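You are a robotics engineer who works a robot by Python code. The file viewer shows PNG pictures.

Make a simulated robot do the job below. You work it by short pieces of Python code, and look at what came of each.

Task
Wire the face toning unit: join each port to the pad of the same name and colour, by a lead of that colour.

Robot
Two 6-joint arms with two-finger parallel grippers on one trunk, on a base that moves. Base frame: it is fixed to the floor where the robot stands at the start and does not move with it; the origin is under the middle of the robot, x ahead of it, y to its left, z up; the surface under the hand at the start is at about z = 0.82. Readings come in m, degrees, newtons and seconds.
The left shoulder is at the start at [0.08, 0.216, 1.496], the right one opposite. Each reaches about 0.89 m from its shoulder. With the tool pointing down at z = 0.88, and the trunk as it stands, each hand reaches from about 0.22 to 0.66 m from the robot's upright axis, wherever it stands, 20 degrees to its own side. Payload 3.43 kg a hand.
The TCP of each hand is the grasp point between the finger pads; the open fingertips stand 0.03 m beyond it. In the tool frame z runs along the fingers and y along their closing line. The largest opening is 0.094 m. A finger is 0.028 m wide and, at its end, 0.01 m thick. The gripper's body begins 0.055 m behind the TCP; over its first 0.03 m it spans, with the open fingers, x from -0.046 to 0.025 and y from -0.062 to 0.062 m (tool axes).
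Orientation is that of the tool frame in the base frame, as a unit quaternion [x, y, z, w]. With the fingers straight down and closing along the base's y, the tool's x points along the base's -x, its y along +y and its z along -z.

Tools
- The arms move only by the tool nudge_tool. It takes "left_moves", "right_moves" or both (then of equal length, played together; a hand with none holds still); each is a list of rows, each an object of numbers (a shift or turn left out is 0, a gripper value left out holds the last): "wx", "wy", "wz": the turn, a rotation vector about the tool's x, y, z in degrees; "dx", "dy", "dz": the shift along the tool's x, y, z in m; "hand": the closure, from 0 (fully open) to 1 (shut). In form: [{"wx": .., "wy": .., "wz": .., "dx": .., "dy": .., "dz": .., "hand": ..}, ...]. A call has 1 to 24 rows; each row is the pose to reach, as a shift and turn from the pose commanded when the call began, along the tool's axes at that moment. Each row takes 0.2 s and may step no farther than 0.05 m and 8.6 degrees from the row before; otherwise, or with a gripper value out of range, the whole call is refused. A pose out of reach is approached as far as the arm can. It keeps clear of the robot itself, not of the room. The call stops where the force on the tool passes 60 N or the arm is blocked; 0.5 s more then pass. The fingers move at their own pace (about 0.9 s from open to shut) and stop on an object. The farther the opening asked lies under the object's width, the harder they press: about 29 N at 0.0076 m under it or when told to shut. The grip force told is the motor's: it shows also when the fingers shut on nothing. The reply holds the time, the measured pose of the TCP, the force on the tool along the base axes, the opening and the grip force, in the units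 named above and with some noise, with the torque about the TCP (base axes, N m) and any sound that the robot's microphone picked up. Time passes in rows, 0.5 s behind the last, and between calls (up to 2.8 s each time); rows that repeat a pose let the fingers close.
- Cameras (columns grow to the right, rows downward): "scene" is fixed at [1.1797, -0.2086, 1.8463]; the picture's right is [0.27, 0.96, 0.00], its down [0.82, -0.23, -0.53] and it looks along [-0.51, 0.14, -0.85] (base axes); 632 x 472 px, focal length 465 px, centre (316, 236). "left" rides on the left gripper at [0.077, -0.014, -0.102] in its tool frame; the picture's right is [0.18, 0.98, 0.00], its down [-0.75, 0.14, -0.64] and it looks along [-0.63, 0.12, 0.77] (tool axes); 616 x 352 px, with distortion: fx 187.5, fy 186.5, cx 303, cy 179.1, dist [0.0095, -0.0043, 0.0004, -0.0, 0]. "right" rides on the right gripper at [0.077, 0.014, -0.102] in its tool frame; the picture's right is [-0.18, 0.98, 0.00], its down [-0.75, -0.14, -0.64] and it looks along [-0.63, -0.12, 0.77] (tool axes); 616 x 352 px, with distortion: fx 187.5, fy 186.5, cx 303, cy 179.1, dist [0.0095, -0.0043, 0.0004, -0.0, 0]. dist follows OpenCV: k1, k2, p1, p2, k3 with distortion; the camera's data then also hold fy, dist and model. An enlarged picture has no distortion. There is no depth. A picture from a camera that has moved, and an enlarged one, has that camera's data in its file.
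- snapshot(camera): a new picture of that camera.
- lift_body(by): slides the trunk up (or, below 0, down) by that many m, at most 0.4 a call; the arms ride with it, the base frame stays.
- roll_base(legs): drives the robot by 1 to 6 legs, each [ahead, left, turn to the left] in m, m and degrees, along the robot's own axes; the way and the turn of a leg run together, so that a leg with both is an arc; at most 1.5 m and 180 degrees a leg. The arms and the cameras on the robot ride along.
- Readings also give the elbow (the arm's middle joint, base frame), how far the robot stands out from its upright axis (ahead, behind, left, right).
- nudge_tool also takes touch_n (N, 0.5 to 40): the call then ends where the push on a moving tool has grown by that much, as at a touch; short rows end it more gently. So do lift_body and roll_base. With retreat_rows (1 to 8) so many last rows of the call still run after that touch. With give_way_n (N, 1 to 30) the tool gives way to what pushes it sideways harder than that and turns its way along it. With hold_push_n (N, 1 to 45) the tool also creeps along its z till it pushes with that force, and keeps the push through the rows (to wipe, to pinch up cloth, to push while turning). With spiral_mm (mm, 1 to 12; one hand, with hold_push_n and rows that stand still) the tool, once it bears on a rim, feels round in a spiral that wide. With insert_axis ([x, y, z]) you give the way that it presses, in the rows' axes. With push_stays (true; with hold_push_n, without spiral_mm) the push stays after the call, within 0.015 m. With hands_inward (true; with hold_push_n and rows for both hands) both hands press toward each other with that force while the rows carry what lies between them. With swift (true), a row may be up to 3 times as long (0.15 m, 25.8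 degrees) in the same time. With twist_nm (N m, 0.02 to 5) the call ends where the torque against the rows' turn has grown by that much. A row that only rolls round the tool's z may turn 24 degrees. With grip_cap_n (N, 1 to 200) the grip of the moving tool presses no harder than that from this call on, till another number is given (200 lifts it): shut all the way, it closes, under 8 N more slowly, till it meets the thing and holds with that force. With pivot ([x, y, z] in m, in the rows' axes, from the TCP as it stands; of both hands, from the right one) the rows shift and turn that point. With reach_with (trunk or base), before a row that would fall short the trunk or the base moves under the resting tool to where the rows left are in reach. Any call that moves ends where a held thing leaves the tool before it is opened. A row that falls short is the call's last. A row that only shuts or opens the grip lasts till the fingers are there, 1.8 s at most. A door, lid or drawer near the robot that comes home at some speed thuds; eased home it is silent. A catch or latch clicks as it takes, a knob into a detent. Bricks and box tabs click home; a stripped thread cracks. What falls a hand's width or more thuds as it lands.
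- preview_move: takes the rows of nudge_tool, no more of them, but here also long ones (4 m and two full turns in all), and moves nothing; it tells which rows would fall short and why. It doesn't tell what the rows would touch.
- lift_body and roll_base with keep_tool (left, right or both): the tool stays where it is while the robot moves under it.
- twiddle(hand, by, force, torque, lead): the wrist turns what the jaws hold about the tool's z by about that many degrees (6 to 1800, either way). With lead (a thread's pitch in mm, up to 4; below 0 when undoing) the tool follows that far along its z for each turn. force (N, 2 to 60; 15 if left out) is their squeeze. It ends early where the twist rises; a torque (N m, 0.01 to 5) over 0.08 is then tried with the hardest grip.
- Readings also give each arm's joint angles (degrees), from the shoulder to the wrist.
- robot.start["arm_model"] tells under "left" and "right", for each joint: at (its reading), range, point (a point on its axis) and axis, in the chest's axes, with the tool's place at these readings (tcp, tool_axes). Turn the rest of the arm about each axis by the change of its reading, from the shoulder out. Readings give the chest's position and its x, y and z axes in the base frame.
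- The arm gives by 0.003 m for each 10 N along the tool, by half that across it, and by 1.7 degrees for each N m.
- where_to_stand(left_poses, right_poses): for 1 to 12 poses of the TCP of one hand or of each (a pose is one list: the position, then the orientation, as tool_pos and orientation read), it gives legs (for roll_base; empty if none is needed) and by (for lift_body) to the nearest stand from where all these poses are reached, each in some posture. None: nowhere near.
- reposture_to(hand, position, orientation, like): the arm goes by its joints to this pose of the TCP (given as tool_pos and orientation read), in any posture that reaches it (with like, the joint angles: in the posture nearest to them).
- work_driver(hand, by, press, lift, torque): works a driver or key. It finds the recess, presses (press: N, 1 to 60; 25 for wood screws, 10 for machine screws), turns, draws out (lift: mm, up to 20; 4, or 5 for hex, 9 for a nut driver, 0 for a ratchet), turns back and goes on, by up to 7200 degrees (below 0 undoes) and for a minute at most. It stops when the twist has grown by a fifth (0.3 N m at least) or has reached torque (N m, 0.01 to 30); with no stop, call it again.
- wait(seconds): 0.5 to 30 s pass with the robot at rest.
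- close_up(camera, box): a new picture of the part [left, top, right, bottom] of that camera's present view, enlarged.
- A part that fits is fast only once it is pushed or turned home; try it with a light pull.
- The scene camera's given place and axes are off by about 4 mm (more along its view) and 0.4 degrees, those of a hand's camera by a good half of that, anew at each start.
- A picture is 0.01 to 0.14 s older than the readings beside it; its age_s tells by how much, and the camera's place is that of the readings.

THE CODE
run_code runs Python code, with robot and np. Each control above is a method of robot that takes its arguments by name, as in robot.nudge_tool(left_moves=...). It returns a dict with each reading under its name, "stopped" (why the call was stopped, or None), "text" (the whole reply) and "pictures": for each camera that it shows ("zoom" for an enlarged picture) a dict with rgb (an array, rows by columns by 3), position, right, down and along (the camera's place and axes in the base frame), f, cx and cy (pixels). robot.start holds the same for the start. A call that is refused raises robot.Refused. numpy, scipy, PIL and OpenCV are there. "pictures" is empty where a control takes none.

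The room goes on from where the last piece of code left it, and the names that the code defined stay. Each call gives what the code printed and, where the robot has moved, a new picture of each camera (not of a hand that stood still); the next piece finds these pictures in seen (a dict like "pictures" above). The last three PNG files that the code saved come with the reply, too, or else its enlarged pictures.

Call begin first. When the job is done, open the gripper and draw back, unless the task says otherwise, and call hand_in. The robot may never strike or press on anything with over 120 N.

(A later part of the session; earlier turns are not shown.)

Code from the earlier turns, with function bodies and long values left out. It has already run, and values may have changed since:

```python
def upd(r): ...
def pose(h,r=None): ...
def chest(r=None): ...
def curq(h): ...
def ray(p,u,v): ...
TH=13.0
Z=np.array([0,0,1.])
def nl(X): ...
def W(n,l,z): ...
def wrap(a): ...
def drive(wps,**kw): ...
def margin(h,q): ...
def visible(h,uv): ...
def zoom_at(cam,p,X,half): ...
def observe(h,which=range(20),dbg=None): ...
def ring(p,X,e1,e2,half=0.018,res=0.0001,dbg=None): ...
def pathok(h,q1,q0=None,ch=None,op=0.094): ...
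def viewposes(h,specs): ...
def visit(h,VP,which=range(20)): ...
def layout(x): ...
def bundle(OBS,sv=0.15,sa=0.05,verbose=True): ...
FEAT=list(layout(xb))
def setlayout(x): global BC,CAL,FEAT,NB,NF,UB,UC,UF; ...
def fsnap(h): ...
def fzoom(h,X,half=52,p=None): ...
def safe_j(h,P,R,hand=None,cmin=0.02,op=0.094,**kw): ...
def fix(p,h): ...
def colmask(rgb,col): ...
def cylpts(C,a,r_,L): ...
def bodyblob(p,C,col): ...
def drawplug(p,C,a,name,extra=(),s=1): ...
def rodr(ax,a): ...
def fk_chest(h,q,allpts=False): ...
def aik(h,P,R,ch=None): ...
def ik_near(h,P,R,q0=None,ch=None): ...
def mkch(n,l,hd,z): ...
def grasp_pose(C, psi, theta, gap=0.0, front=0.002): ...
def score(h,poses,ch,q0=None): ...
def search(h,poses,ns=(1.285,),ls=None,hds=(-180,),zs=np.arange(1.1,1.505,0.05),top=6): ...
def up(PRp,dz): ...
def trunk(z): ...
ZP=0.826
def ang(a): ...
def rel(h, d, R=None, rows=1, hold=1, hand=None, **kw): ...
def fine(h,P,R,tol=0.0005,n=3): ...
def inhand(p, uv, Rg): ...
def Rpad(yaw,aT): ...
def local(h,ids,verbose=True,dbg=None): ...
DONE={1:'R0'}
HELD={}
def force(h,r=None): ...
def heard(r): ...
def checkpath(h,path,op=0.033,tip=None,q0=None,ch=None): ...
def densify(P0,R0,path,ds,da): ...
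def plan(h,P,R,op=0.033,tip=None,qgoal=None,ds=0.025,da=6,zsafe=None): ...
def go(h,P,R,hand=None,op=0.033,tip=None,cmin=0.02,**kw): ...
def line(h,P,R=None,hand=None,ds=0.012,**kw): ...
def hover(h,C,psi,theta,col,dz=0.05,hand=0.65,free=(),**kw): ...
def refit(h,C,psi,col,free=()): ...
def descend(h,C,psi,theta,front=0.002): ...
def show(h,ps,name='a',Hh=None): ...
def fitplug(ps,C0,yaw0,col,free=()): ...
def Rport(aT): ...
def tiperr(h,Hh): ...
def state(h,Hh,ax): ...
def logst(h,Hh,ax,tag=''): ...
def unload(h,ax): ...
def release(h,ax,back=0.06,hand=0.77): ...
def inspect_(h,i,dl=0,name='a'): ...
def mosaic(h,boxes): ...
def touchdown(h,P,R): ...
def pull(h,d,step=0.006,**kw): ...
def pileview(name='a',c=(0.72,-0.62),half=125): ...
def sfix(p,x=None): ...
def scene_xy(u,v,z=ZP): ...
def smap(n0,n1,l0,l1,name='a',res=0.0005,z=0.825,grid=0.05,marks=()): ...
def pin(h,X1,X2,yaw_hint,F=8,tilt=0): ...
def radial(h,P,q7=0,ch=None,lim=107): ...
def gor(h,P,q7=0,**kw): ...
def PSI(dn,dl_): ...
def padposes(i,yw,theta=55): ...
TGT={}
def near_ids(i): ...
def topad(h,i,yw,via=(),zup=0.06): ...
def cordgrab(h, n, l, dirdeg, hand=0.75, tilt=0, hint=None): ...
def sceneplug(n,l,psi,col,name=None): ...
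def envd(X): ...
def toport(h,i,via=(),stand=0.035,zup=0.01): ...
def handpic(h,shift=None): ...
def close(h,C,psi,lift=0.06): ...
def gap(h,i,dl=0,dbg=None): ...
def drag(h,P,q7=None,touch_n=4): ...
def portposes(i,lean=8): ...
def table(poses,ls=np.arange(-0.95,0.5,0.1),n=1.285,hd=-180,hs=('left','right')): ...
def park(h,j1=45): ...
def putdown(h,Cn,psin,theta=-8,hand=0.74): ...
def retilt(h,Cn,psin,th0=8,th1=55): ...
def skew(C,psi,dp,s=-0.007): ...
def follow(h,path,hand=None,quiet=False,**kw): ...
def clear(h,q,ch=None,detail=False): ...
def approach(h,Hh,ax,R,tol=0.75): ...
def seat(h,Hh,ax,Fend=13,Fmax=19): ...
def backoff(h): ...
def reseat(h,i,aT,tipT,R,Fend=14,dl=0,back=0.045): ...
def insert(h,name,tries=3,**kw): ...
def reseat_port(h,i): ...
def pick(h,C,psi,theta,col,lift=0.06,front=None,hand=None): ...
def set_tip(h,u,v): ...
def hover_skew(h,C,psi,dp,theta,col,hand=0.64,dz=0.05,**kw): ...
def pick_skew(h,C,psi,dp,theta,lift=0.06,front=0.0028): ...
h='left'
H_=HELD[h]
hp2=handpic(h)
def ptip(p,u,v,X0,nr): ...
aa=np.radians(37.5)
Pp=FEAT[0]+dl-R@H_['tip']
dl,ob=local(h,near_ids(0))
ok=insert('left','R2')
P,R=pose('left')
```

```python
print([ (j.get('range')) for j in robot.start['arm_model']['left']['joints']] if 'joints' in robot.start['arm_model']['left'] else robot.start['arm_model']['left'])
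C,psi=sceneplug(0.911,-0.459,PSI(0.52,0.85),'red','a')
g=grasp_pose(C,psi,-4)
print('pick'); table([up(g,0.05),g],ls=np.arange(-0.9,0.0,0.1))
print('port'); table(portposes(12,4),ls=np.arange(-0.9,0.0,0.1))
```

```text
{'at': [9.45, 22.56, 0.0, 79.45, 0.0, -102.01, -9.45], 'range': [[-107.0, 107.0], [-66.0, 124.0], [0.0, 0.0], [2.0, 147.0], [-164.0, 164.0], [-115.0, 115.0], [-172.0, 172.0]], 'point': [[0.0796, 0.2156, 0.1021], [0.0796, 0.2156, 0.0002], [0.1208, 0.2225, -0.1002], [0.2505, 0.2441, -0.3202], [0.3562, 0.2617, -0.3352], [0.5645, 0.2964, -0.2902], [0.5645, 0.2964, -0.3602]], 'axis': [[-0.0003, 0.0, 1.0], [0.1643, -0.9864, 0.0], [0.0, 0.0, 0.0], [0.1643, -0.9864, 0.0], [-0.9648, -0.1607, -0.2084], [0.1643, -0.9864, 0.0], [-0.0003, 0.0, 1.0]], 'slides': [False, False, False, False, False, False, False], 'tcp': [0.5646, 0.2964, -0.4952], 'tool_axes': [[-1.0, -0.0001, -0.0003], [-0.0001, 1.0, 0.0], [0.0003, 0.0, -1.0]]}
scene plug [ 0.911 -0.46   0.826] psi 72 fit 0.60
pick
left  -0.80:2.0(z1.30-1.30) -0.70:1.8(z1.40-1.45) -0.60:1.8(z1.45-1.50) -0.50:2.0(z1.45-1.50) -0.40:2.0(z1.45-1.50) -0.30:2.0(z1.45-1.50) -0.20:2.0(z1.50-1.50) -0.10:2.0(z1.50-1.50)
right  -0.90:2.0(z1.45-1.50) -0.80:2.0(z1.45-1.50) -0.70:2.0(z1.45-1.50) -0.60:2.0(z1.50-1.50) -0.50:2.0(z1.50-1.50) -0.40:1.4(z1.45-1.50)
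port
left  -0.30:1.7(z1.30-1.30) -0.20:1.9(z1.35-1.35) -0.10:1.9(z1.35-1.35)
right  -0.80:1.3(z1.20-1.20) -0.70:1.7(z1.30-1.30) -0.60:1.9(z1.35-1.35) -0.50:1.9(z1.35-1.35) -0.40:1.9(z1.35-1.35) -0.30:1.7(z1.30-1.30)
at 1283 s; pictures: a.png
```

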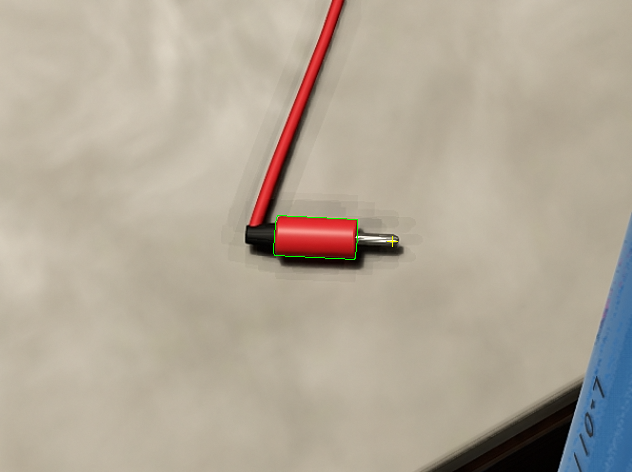

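```python
trunk(1.5); drive([(1.285,-0.21,-180)])
C,psi=hover('left',C,psi,-4,'red',hand=0.65)
```

```text
stop None base [   1.284   -0.205 -179.909] [1.301, 0.0823, -167.0] [1.2977, 0.0888, 1.4989]
go left [ 0.908 -0.466  0.9  ] clear 0.037 margin 14 joint 0 [  10.   -7.    0.   99.    3.  -94. -131.] 
plug [ 0.9103 -0.4602  0.826 ] psi 72.5 fit 0.47
at 1293 s; pictures: scene, right, left, a.png
```

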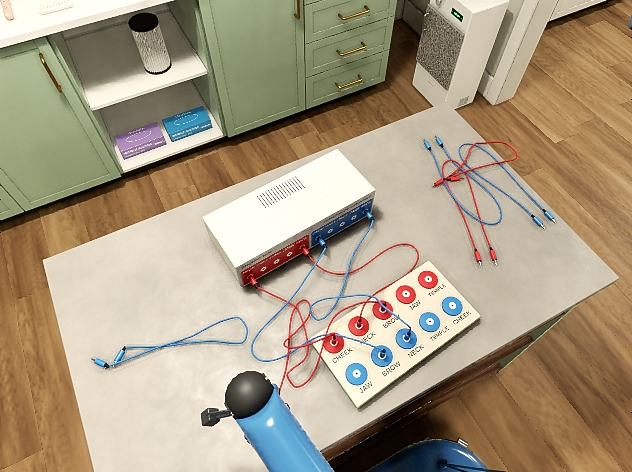

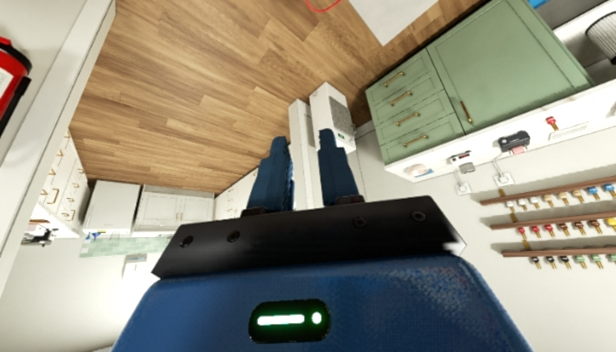

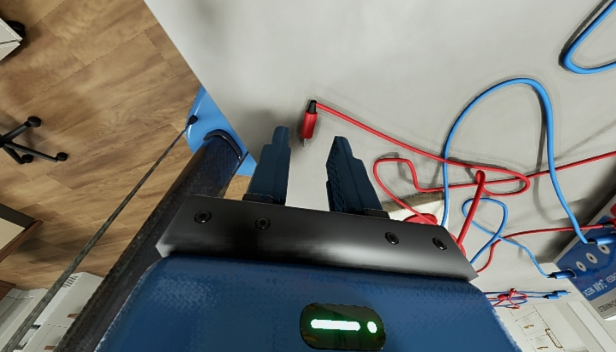

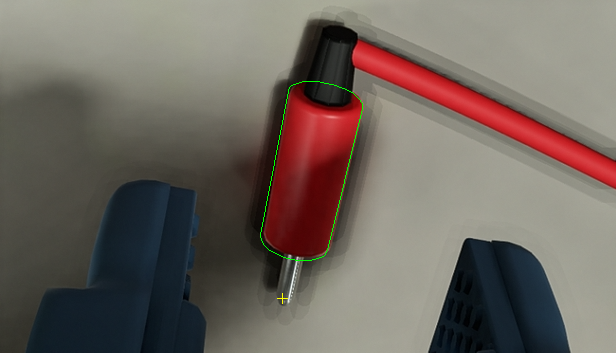

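```python
p=fzoom('left',C,52); a=np.array([np.cos(np.radians(psi)),np.sin(np.radians(psi)),0]); b=np.cross(Z,a)
for u,v in [(360,52),(420,80),(480,110),(540,140),(600,168)]:
    o,d=ray(p,u,v); X=o+d*(0.8225-o[2])/d[2]; print(np.round([(X-C)@a*1000,(X-C)@b*1000],1))
```

```text
[-20.2   4.2]
[-17.6  14.6]
[-14.6  25.4]
[-11.5  36.6]
[-8.6 48.1]
at 1293 s; pictures: 1389_zoom.png
```

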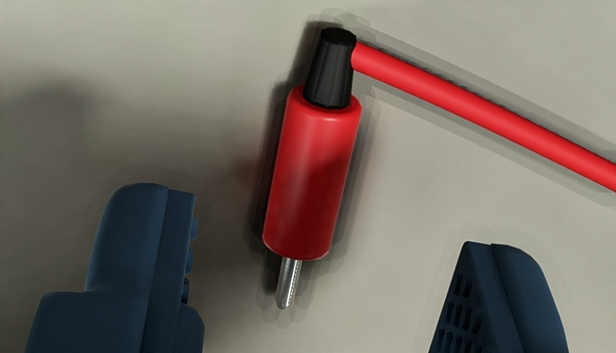

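```python
C,psi=hover_skew('left',C,psi,-15,-4,'red',hand=0.66,dz=0.03)
pick_skew('left',C,psi,-15,-4,lift=0.06,front=0.0022)
```

```text
go left [ 0.909 -0.465  0.881] clear 0.030 margin 22 line 0 [   9.   -7.    0.   95.    2.  -91. -144.] 
plug [ 0.9103 -0.4603  0.826 ] psi 73.2 fit 0.84
touch True err mm [-0.6  1.9  0.3] [-0.2 -0.2  1.1]
open 0.0104 tip [-0.0298  0.      0.0268]
lifted: open 0.0104 [-0.1 -0.4 -0.2] None
at 1304 s; pictures: scene, left, a.png
```

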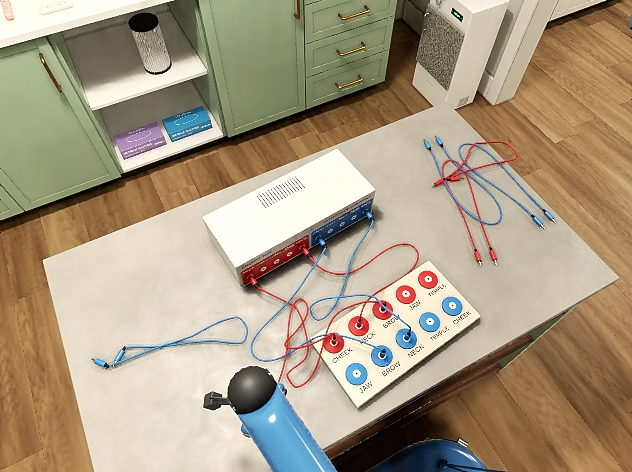

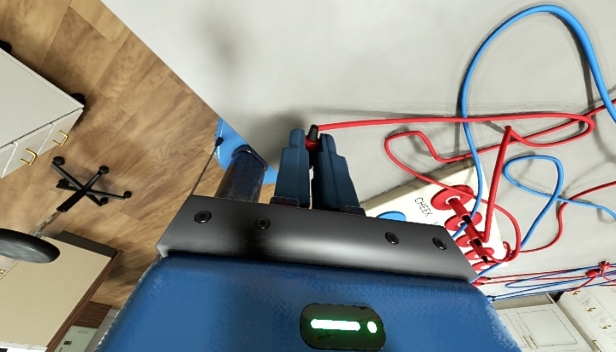

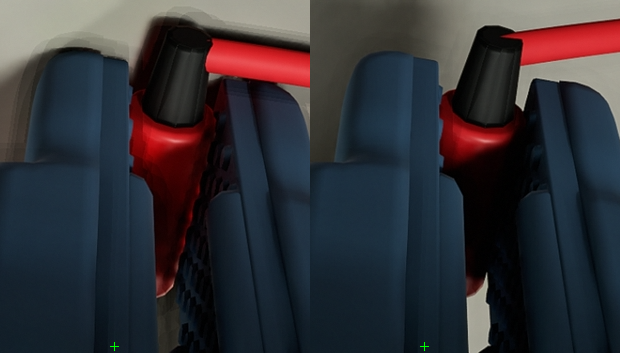

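```python
h='left'; H_=HELD[h]; R=Rport(H_['a'])
go(h,W(0.74,-0.41,0.92)-R@H_['tip'],R,op=0.012,tip=H_['tip'],ds=0.02,da=6)
r=upd(robot.lift_body(by=float(1.345-chest()[0][2]),keep_tool='left')); print(r['stopped'],chest()[0][2],np.round(curq(h)),force(h))
b=score(h,portposes(12,4),chest()); print(b[:3])
```

```text
go left [ 0.773 -0.407  0.944] clear 0.049 margin 19 line 0 [ -3.  10.   0.  86.  -0. -93.   8.] 
None 1.3834 [  -3.   13.    0.  103.   -1. -113.    8.] [-0.5 -1.2 -0.1]
(np.float64(-8.912508180182298), np.float64(2.167570211747986), np.float64(0.033004549866207586))
at 1313 s; pictures: scene, right, left
```

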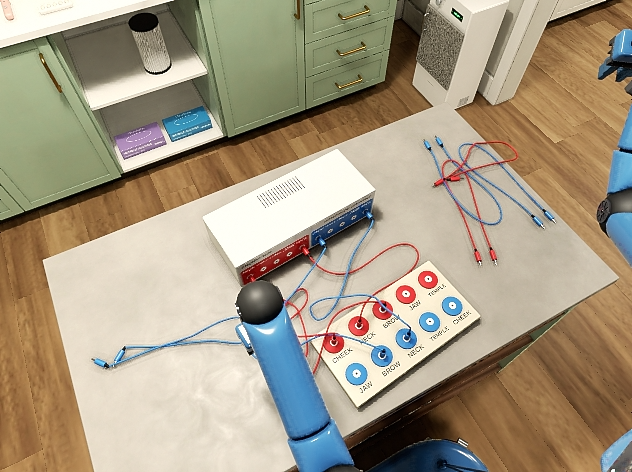

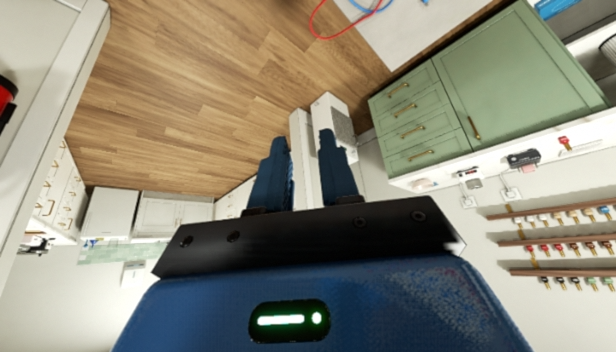

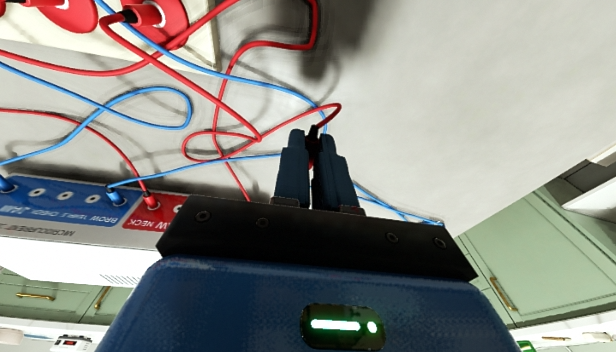

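```python
go(h,W(0.67,-0.34,0.905)-R@H_['tip'],R,op=0.012,tip=H_['tip'],ds=0.02,da=6,cmin=0.015)
r=upd(robot.lift_body(by=float(1.345-chest()[0][2]),keep_tool='left')); print(r['stopped'],chest()[0][2],np.round(curq(h)),force(h))
b=score(h,portposes(12,4),chest()); print(b[:3])
toport(h,12)
```

```text
go left [ 0.701 -0.334  0.931] clear 0.072 margin 3 line 0 [ -11.   25.    0.   83.   -1. -105.   16.] 
None 1.3468 [ -11.   26.    0.   88.   -1. -111.   16.] [-0.6 -0.3 -1. ]
(np.float64(1.942547096837298), 16.000479104558508, np.float64(0.03298914838930543))
go left [ 0.639 -0.287  0.894] clear 0.032 margin 7 line 0 [-14.  38.   0.  61.  -1. -96.  20.] 
 local [(16, np.float64(8.13)), (17, np.float64(8.13))] offset nlz mm [ 0.0328 -0.586   0.1142] rms 0.16
at 1319 s; pictures: scene, right, left, a.png
```

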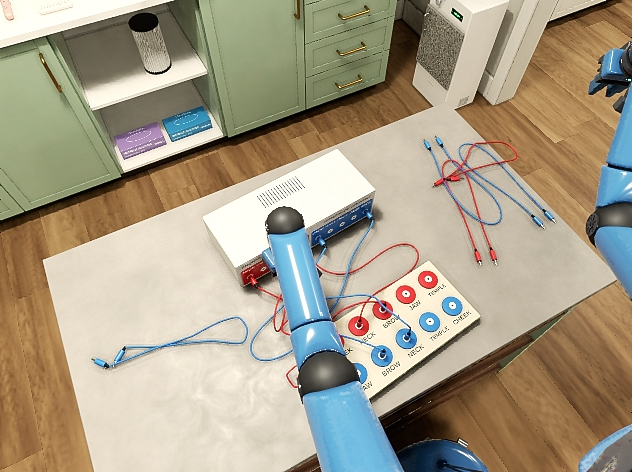

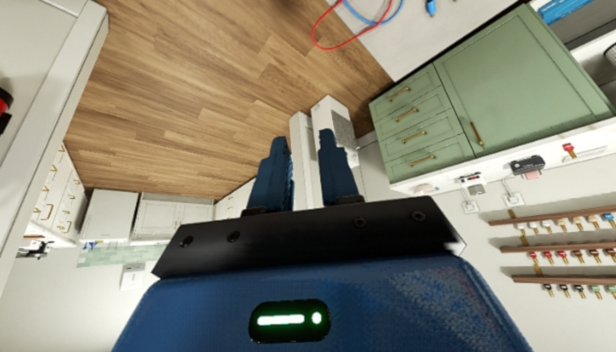

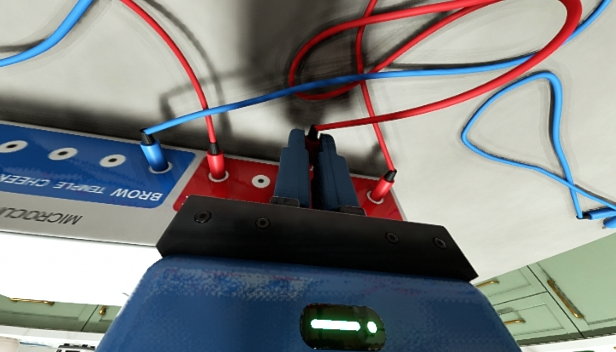

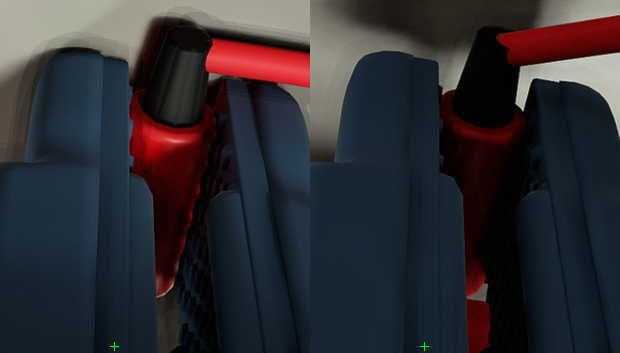

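```python
print(near_ids(12)); ok=insert('left','R2'); print(ok,DONE)
```

```text
[16, 17, 18]
 start(1) depth -4.0 lat [-0.   0.   0.4] Fax -0.4 Flat [ 0.1 -0.5  0.2] open 0.0104  
 first depth 4.3 lat [ 0.  -0.3 -0.4] Fax 0.1 Flat [-0.   0.4  1.2] open 0.0104 STOP 
  5.5/2N 6.0/4N 9.8/4N 9.8/8N 10.7/10N 13.9/8N 15.8/9N*SNAP 15.8/12N 15.8/16N | lat [-0.1  0.5  0.5] Flat 2.2
 unloaded [ 0.92  0.16 -2.1 ]
 released None [0.6 0.3 0.2]
gap (-0.37, 59)
True {1: 'R0', 14: 'R0', 2: 'R3', 10: 'R3', 19: 'B2', 7: 'B2', 15: 'B3', 6: 'B3', 0: 'R2', 12: 'R2'}
at 1339 s; pictures: scene, left, a.png
```

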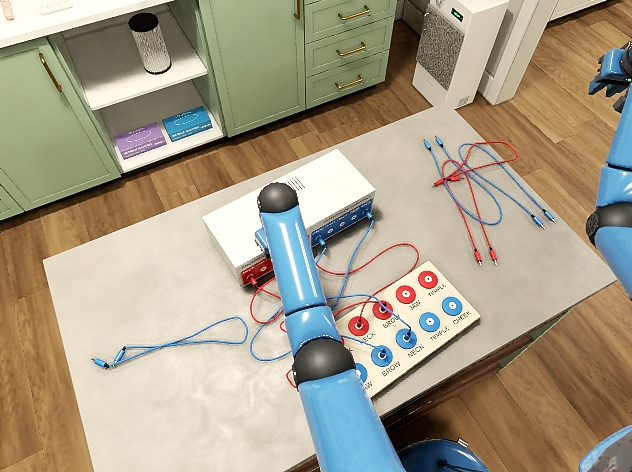

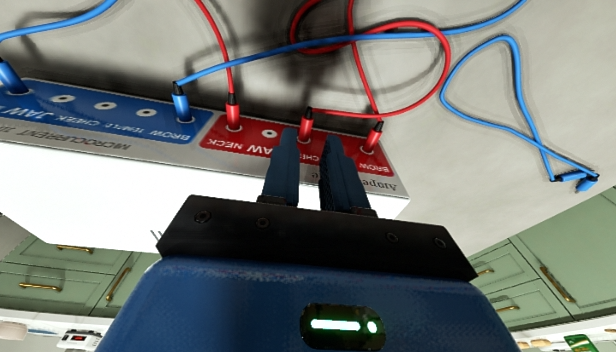

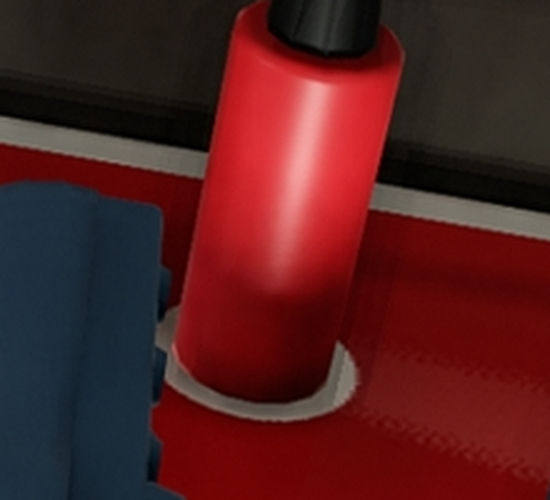

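```python
trunk(1.46)
smap(0.5,0.85,-0.82,-0.38,'a',res=0.0004)
C,psi=sceneplug(0.603,-0.745,PSI(-0.77,-0.63),'blue','b')
g=grasp_pose(C,psi,55); table([up(g,0.05),g],ls=np.arange(-0.9,0.0,0.1))
```

```text
scene plug [ 0.603 -0.745  0.826] psi -128 fit 0.20
left  -0.80:2.0(z1.15-1.25) -0.70:2.0(z1.20-1.35) -0.60:2.0(z1.25-1.40) -0.50:2.0(z1.25-1.45) -0.40:2.0(z1.25-1.45) -0.30:2.0(z1.25-1.40) -0.20:2.0(z1.35-1.40)
right  -0.90:2.0(z1.25-1.45) -0.80:2.0(z1.25-1.45) -0.70:2.0(z1.25-1.40) -0.60:1.7(z1.35-1.40)
at 1340 s; pictures: scene, right, left, a.png, b.png
```

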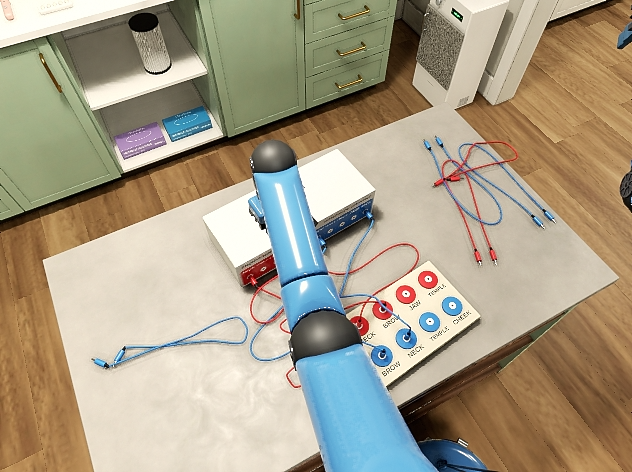

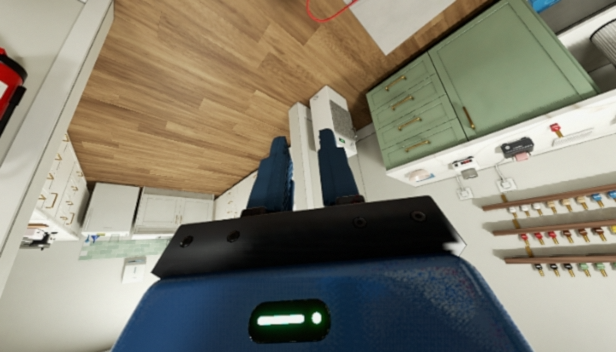

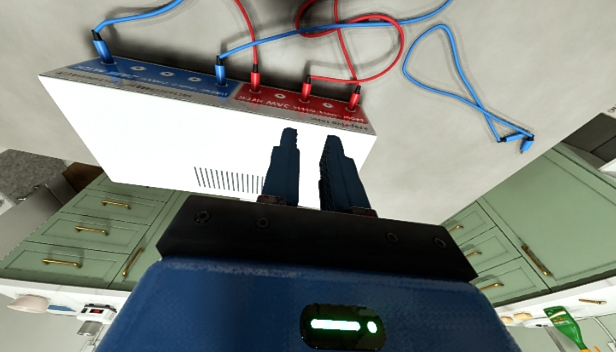

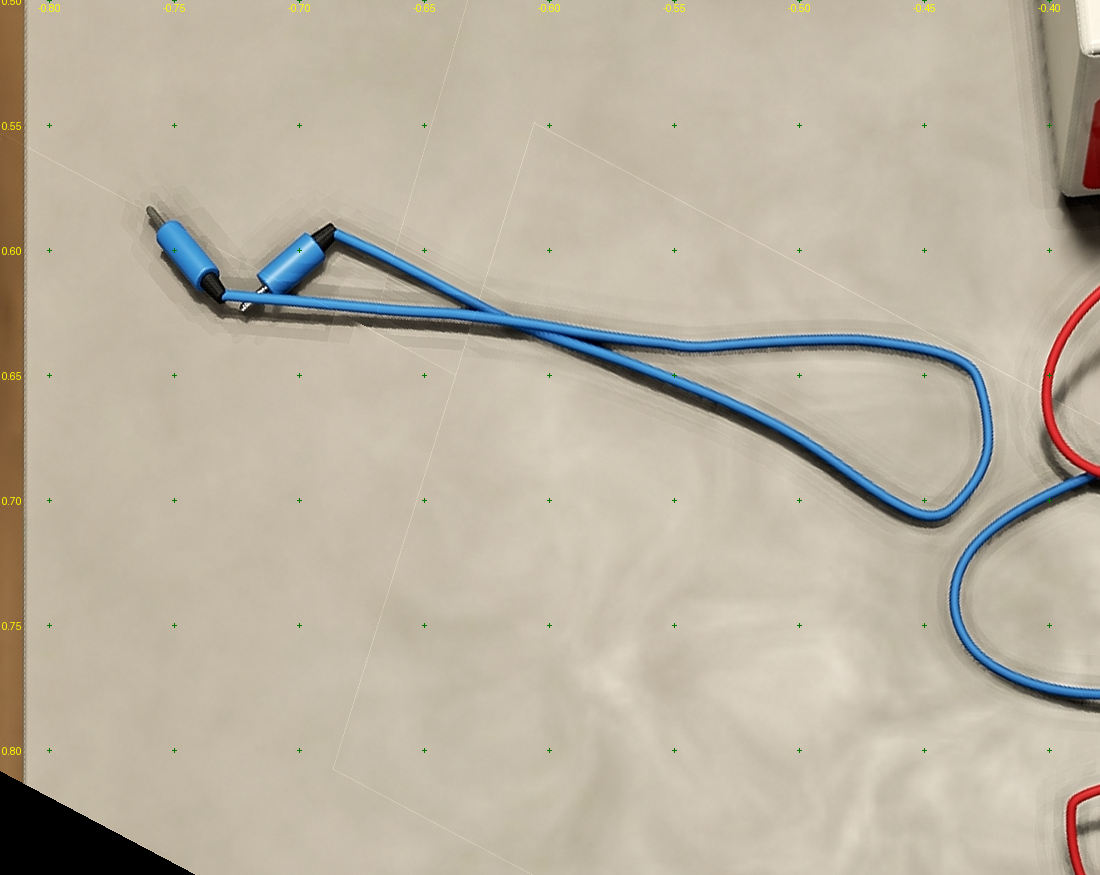

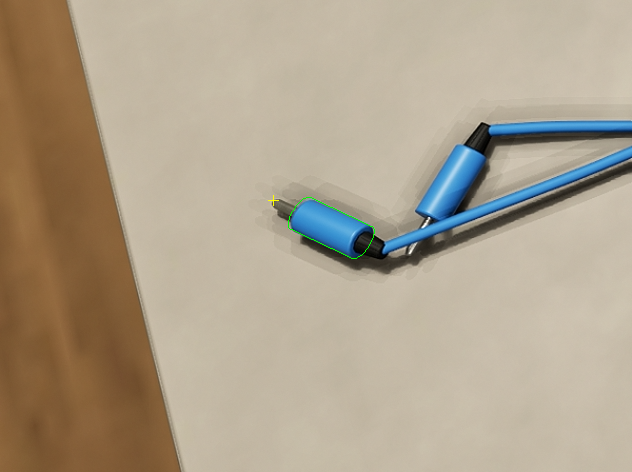

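```python
trunk(1.42); drive([(1.285,-0.33,-180)])
print(score('left',[up(g,0.05),g],chest())[:3])
search('left',padposes(5,-20),ns=(1.285,1.33,1.37,1.41),ls=(-0.33,-0.27,-0.2),zs=(1.35,1.40,1.42,1.45),top=8)
C,psi=hover('left',C,psi,55,'blue',hand=0.68)
```

```text
stop None base [   1.284   -0.333 -180.027] [1.3269, -0.0355, -167.3] [1.3259, -0.036, 1.4242]
(2, np.float64(25.91353313562539), np.float64(0.04249886046225036))
left sc 2.00 base 1.28 -0.20 -180 z 1.40 margin 17 clear 0.046 [-31. -22.   0. 130.  -7. -74.  11.]
left sc 2.00 base 1.28 -0.20 -180 z 1.42 margin 20 clear 0.046 [-31. -23.   0. 127.  -7. -70.  11.]
left sc 2.00 base 1.28 -0.20 -180 z 1.45 margin 25 clear 0.046 [-31. -23.   0. 122.  -7. -64.  12.]
left sc 2.00 base 1.33 -0.27 -180 z 1.35 margin 20 clear 0.039 [-38.  -7.   0. 127. -10. -87.  16.]
left sc 2.00 base 1.33 -0.27 -180 z 1.40 margin 27 clear 0.039 [-38. -10.   0. 120. -11. -77.  18.]
left sc 2.00 base 1.33 -0.27 -180 z 1.42 margin 30 clear 0.039 [-38. -10.   0. 117. -11. -74.  18.]
left sc 2.00 base 1.33 -0.27 -180 z 1.45 margin 35 clear 0.039 [-38. -11.   0. 112. -11. -68.  20.]
left sc 2.00 base 1.33 -0.20 -180 z 1.40 margin 22 clear 0.049 [-26. -16.   0. 125.  -3. -75.   6.]
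go left [ 0.618 -0.732  0.899] clear 0.050 margin 19 line 0 [  10.   19.    0.   64.  -40.  -39. -130.] 
plug [ 0.6027 -0.7441  0.826 ] psi -127.2 fit 0.09
at 1352 s; pictures: scene, right, left, a.png
```

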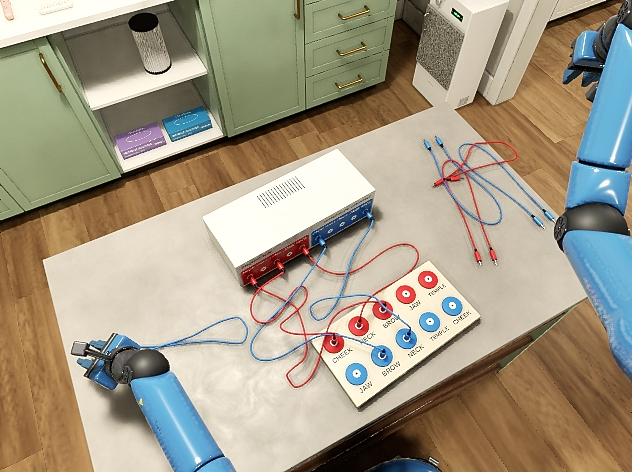

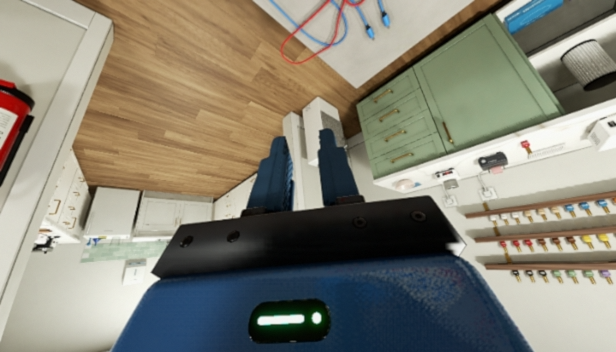

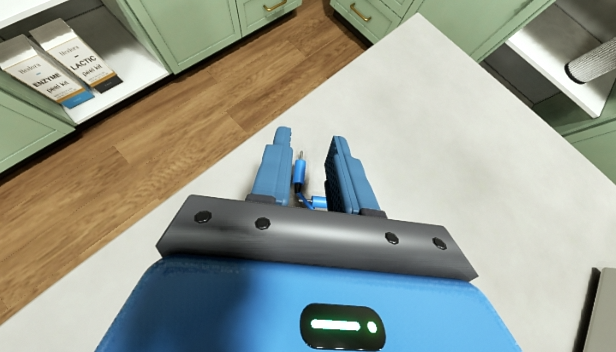

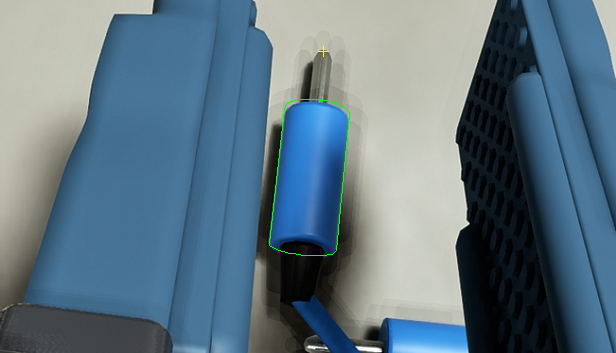

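```python
pick('left',C,psi,55,'blue',lift=0.07,front=0.002,hand=0.72)
```

```text
touch True err mm [-0.4  0.8  0.9] [-0.2  0.2 -0.8]
refit shift mm [0.3 0.2 0. ] dpsi 0.2 fit 0.10
open 0.0106 tip [0.0095 0.     0.053 ]
lifted: open 0.0106 [-0.8 -0.1  0.3] None
at 1364 s; pictures: scene, left, a.png
```

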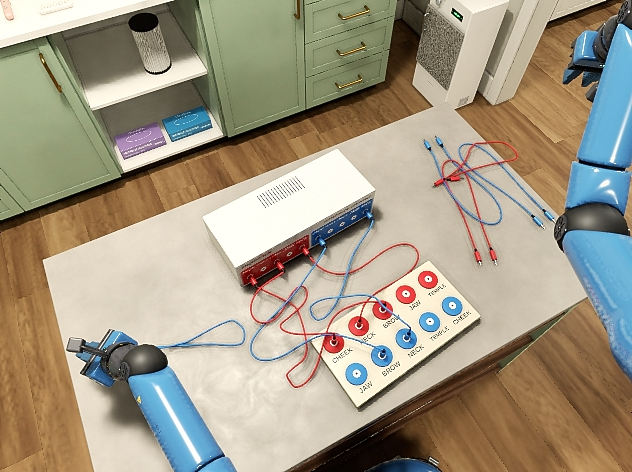

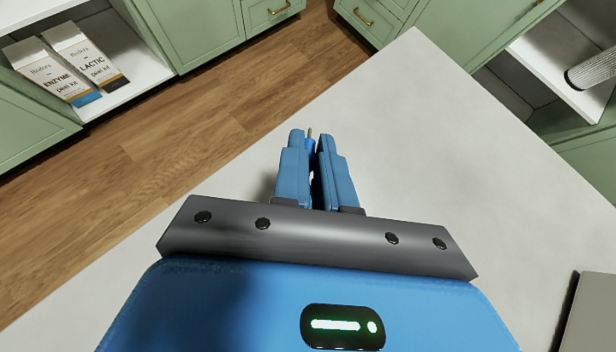

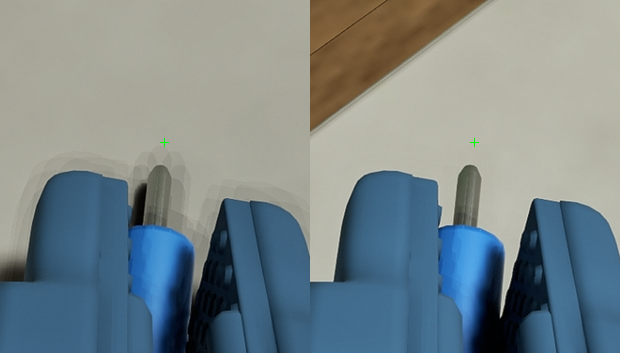

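```python
Cn=W(0.675,-0.73,ZP); pn=PSI(-0.25,-0.97)
putdown('left',Cn,pn,theta=55,hand=0.68)
upd(robot.wait(seconds=0.5)); C,psi=refit('left',Cn,pn,'blue')
```

```text
go left [ 0.681 -0.707  0.87 ] clear 0.020 margin 45 line 0 [  0.  25.   0.  50. -58. -69. -85.] 
touch True [ 0.6799 -0.7098  0.8499]
plug [ 0.675  -0.7287  0.826 ] psi -92.6 fit 0.12
at 1373 s; pictures: scene, left, a.png
```

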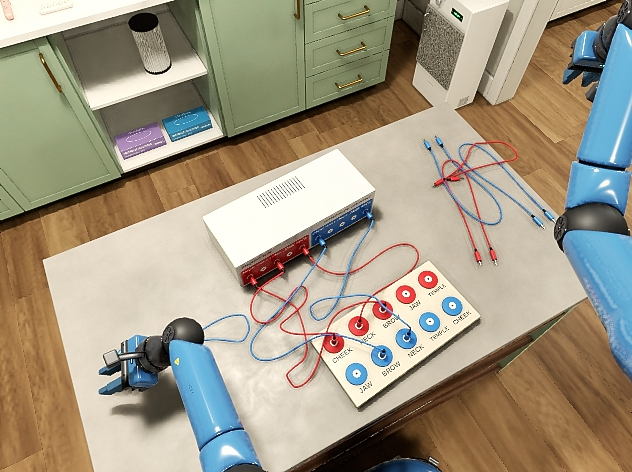

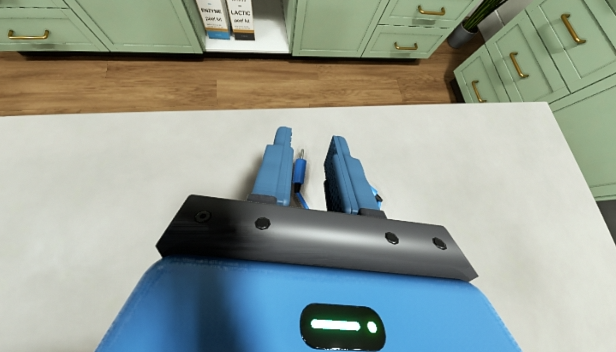

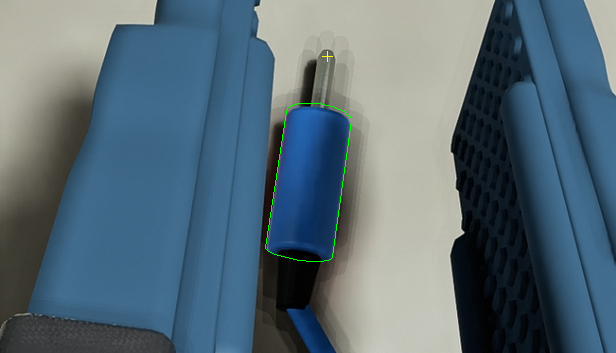

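```python
pick('left',C,psi,55,'blue',lift=0.07,front=0.002,hand=0.70)
```

```text
touch True err mm [-0.7  1.4 -0.2] [0.6 0.2 0.8]
refit shift mm [-0.2  0.   0. ] dpsi 0.5 fit 0.07
open 0.0107 tip [0.0093 0.     0.0526]
lifted: open 0.0107 [0.5 1.1 0.2] None
at 1384 s; pictures: scene, left, a.png
```

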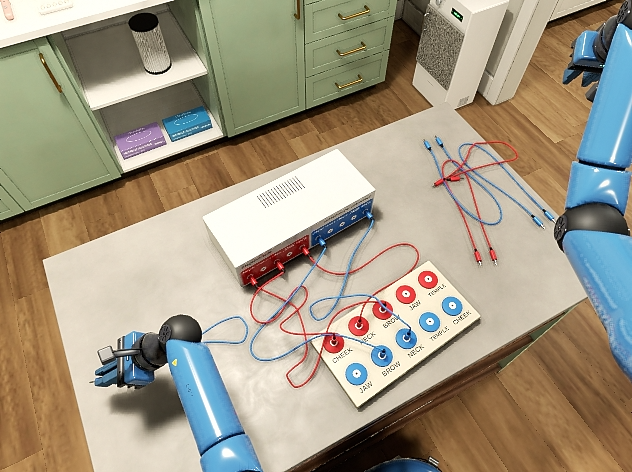

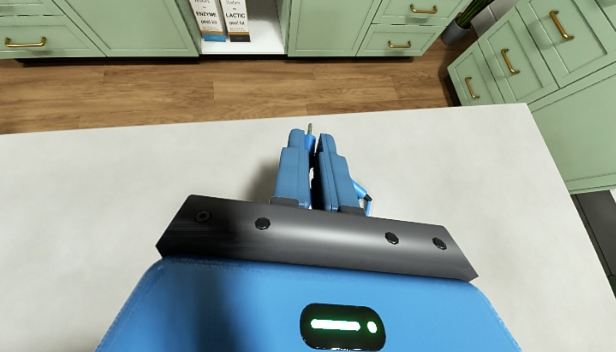

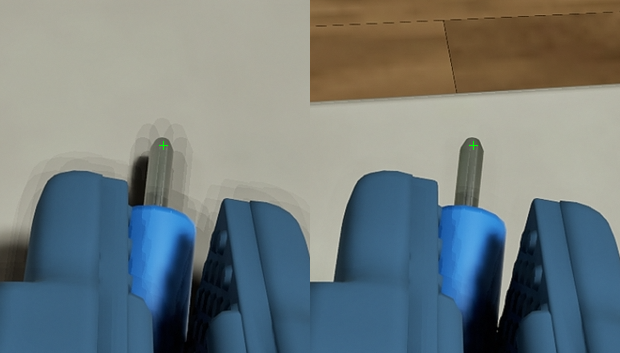

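```python
h='left'; set_tip(h,163,139); H_=HELD[h]; R=Rpad(TH+160,H_['a'])
go(h,W(0.80,-0.53,0.93)-R@H_['tip'],R,op=0.012,tip=H_['tip'],ds=0.025,da=7)
drive([(1.335,-0.26,-180)])
topad(h,5,-20)
```

```text
tip [0.0093 0.     0.0526] -> [ 0.0099 -0.0002  0.0534]
go left [ 0.82  -0.537  0.978] clear 0.036 margin 24 line 0 [  7. -12.   0. 124.  16. -80. -25.] 
stop None base [   1.332   -0.265 -179.85 ] [1.3578, 0.0444, -166.8] [1.357, 0.0417, 1.4238]
go left [ 0.917 -0.264  0.958] clear 0.036 margin 23 line 0 [-38. -10.   0. 119. -10. -75.  17.] 
 local [(5, np.float64(8.09)), (8, np.float64(8.18)), (3, np.float64(8.19)), (9, np.float64(8.18)), (4, np.float64(8.22))] offset nlz mm [ 0.356  -0.4263 -0.3501] rms 0.57
at 1397 s; pictures: scene, right, left, a.png
```

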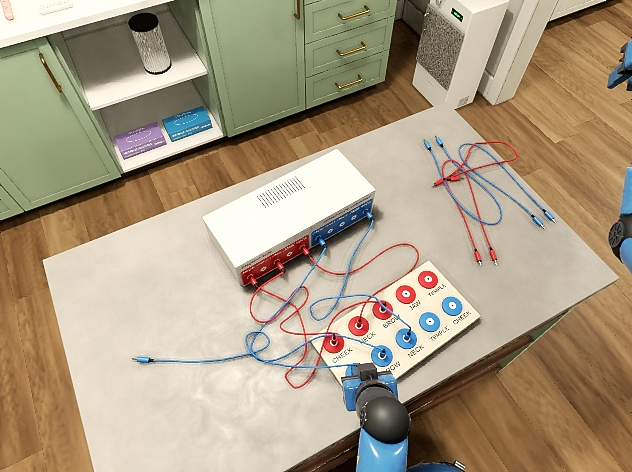

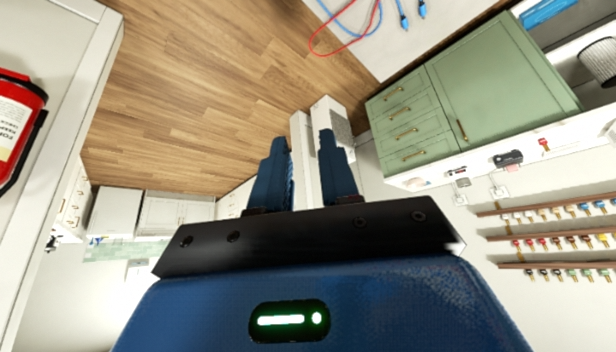

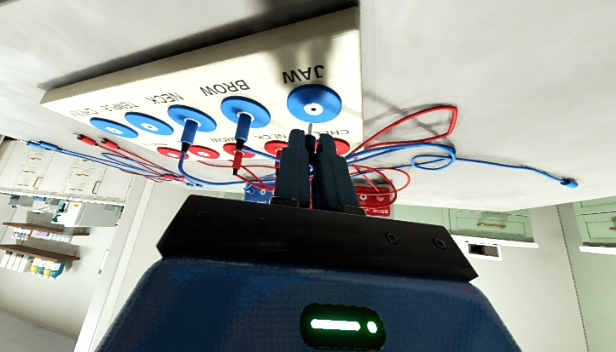

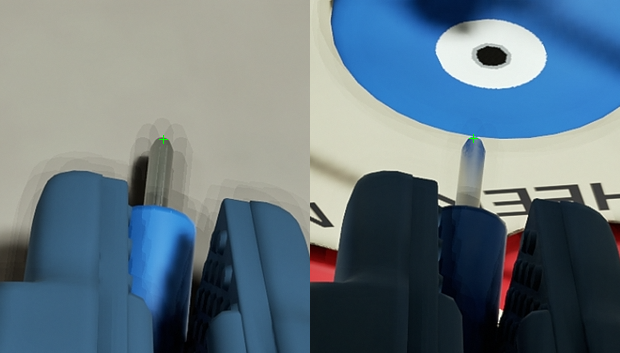

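```python
ok=insert('left','B1'); print(ok,DONE)
```

```text
start(1) depth -3.8 lat [0.5 0.1 0. ] Fax 0.1 Flat [-0.3 -0.2  0. ] open 0.0107  
 first depth 5.2 lat [-0.2 -0.3  0. ] Fax 4.3 Flat [2.  0.7 0. ] open 0.0107  
  7.5/4N 9.4/8N 9.9/10N 11.5/8N*SNAP 13.9/9N 14.0/13N 14.0/15N | lat [-0.8 -0.5  0. ] Flat 2.6
 unloaded [-0.85  2.21  2.56]
 released None [-0.2  0.2 -0.5]
gap (-0.23, 57)
True {1: 'R0', 14: 'R0', 2: 'R3', 10: 'R3', 19: 'B2', 7: 'B2', 15: 'B3', 6: 'B3', 0: 'R2', 12: 'R2', 5: 'B1'}
at 1413 s; pictures: scene, left, a.png
```

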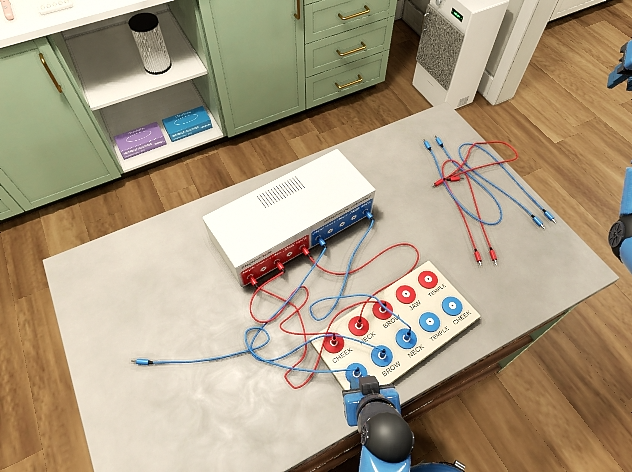

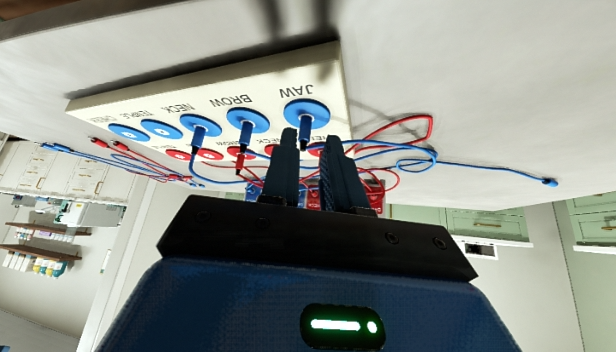

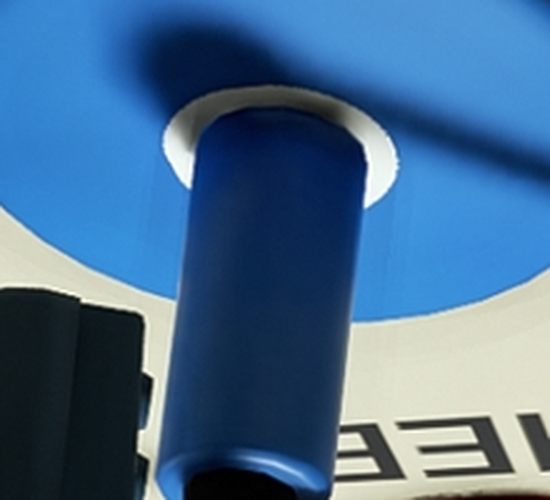

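```python
P,R=pose('left'); rel('left',Z*0.10,rows=5,touch_n=5)
smap(0.5,0.95,-0.75,-0.15,'a',res=0.0005)
print(scene_xy(143,360))
```

```text
[ 0.7726 -0.4984  0.826 ]
at 1418 s; pictures: scene, left, a.png
```

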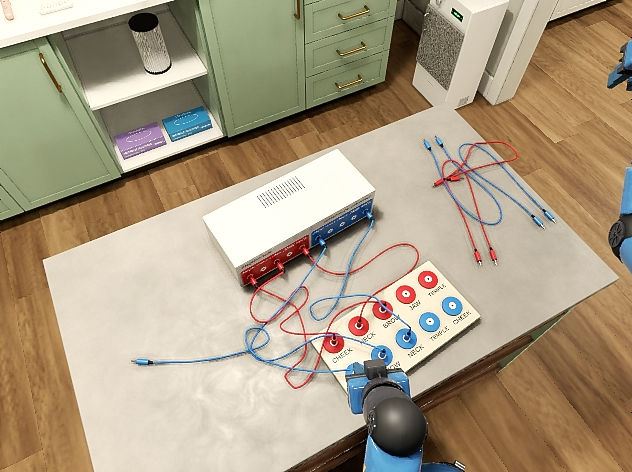

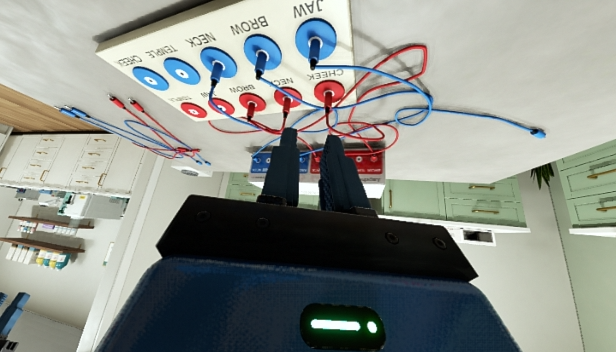

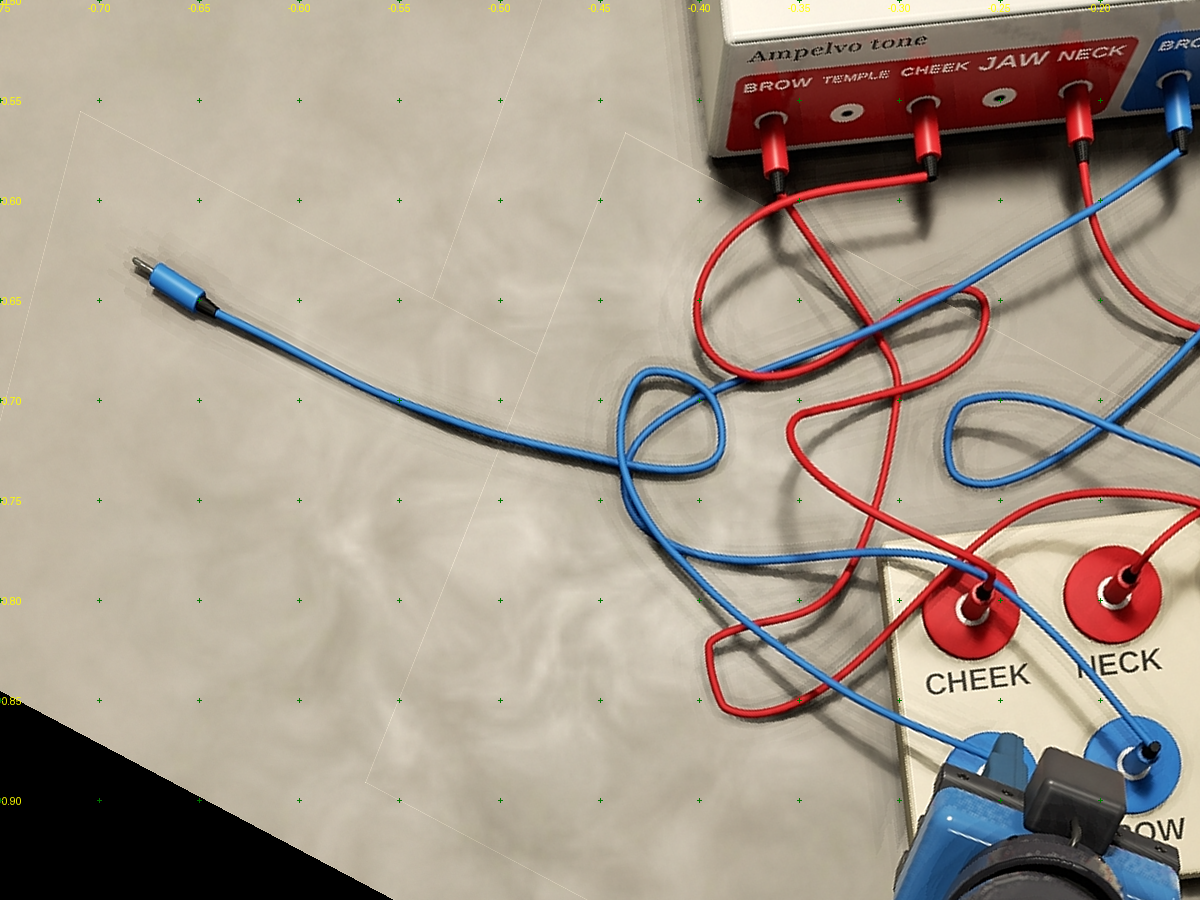

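```python
C,psi=sceneplug(0.643,-0.661,PSI(-0.47,-0.88),'blue','b')
g=grasp_pose(C,psi,-4); table([up(g,0.06),g],ls=np.arange(-0.5,0.0,0.1),hs=('left',))
table(portposes(18,4),ls=np.arange(-0.1,0.3,0.05),hs=('left',))
drive([(1.285,-0.30,-180)]); print(score('left',[up(g,0.06),g],chest())[:3])
C,psi=hover('left',C,psi,-4,'blue',hand=0.68)
```

```text
scene plug [ 0.644 -0.661  0.826] psi -111 fit 0.10
left  -0.50:2.0(z1.35-1.40) -0.40:2.0(z1.35-1.40) -0.30:2.0(z1.35-1.40) -0.20:2.0(z1.30-1.35) -0.10:2.0(z1.25-1.25)
left  -0.05:1.5(z1.25-1.25) 0.00:1.5(z1.25-1.30) 0.05:1.7(z1.30-1.30) 0.10:1.6(z1.30-1.30) 0.15:1.6(z1.30-1.35) 0.20:1.6(z1.30-1.30) 0.25:1.7(z1.30-1.30)
stop None base [   1.282   -0.302 -179.985] [1.3159, -0.0019, -166.8] [1.3173, -0.0054, 1.4238]
(np.float64(1.8749127027235915), np.float64(13.123690540853872), np.float64(0.10398791733024947))
go left [ 0.65  -0.655  0.9  ] clear 0.043 margin 17 line 0 [ 13.  37.   0.  51.  -3. -85.  44.] 
plug [ 0.645  -0.6613  0.826 ] psi -110.2 fit 0.06
at 1425 s; pictures: scene, right, left, b.png, a.png
```

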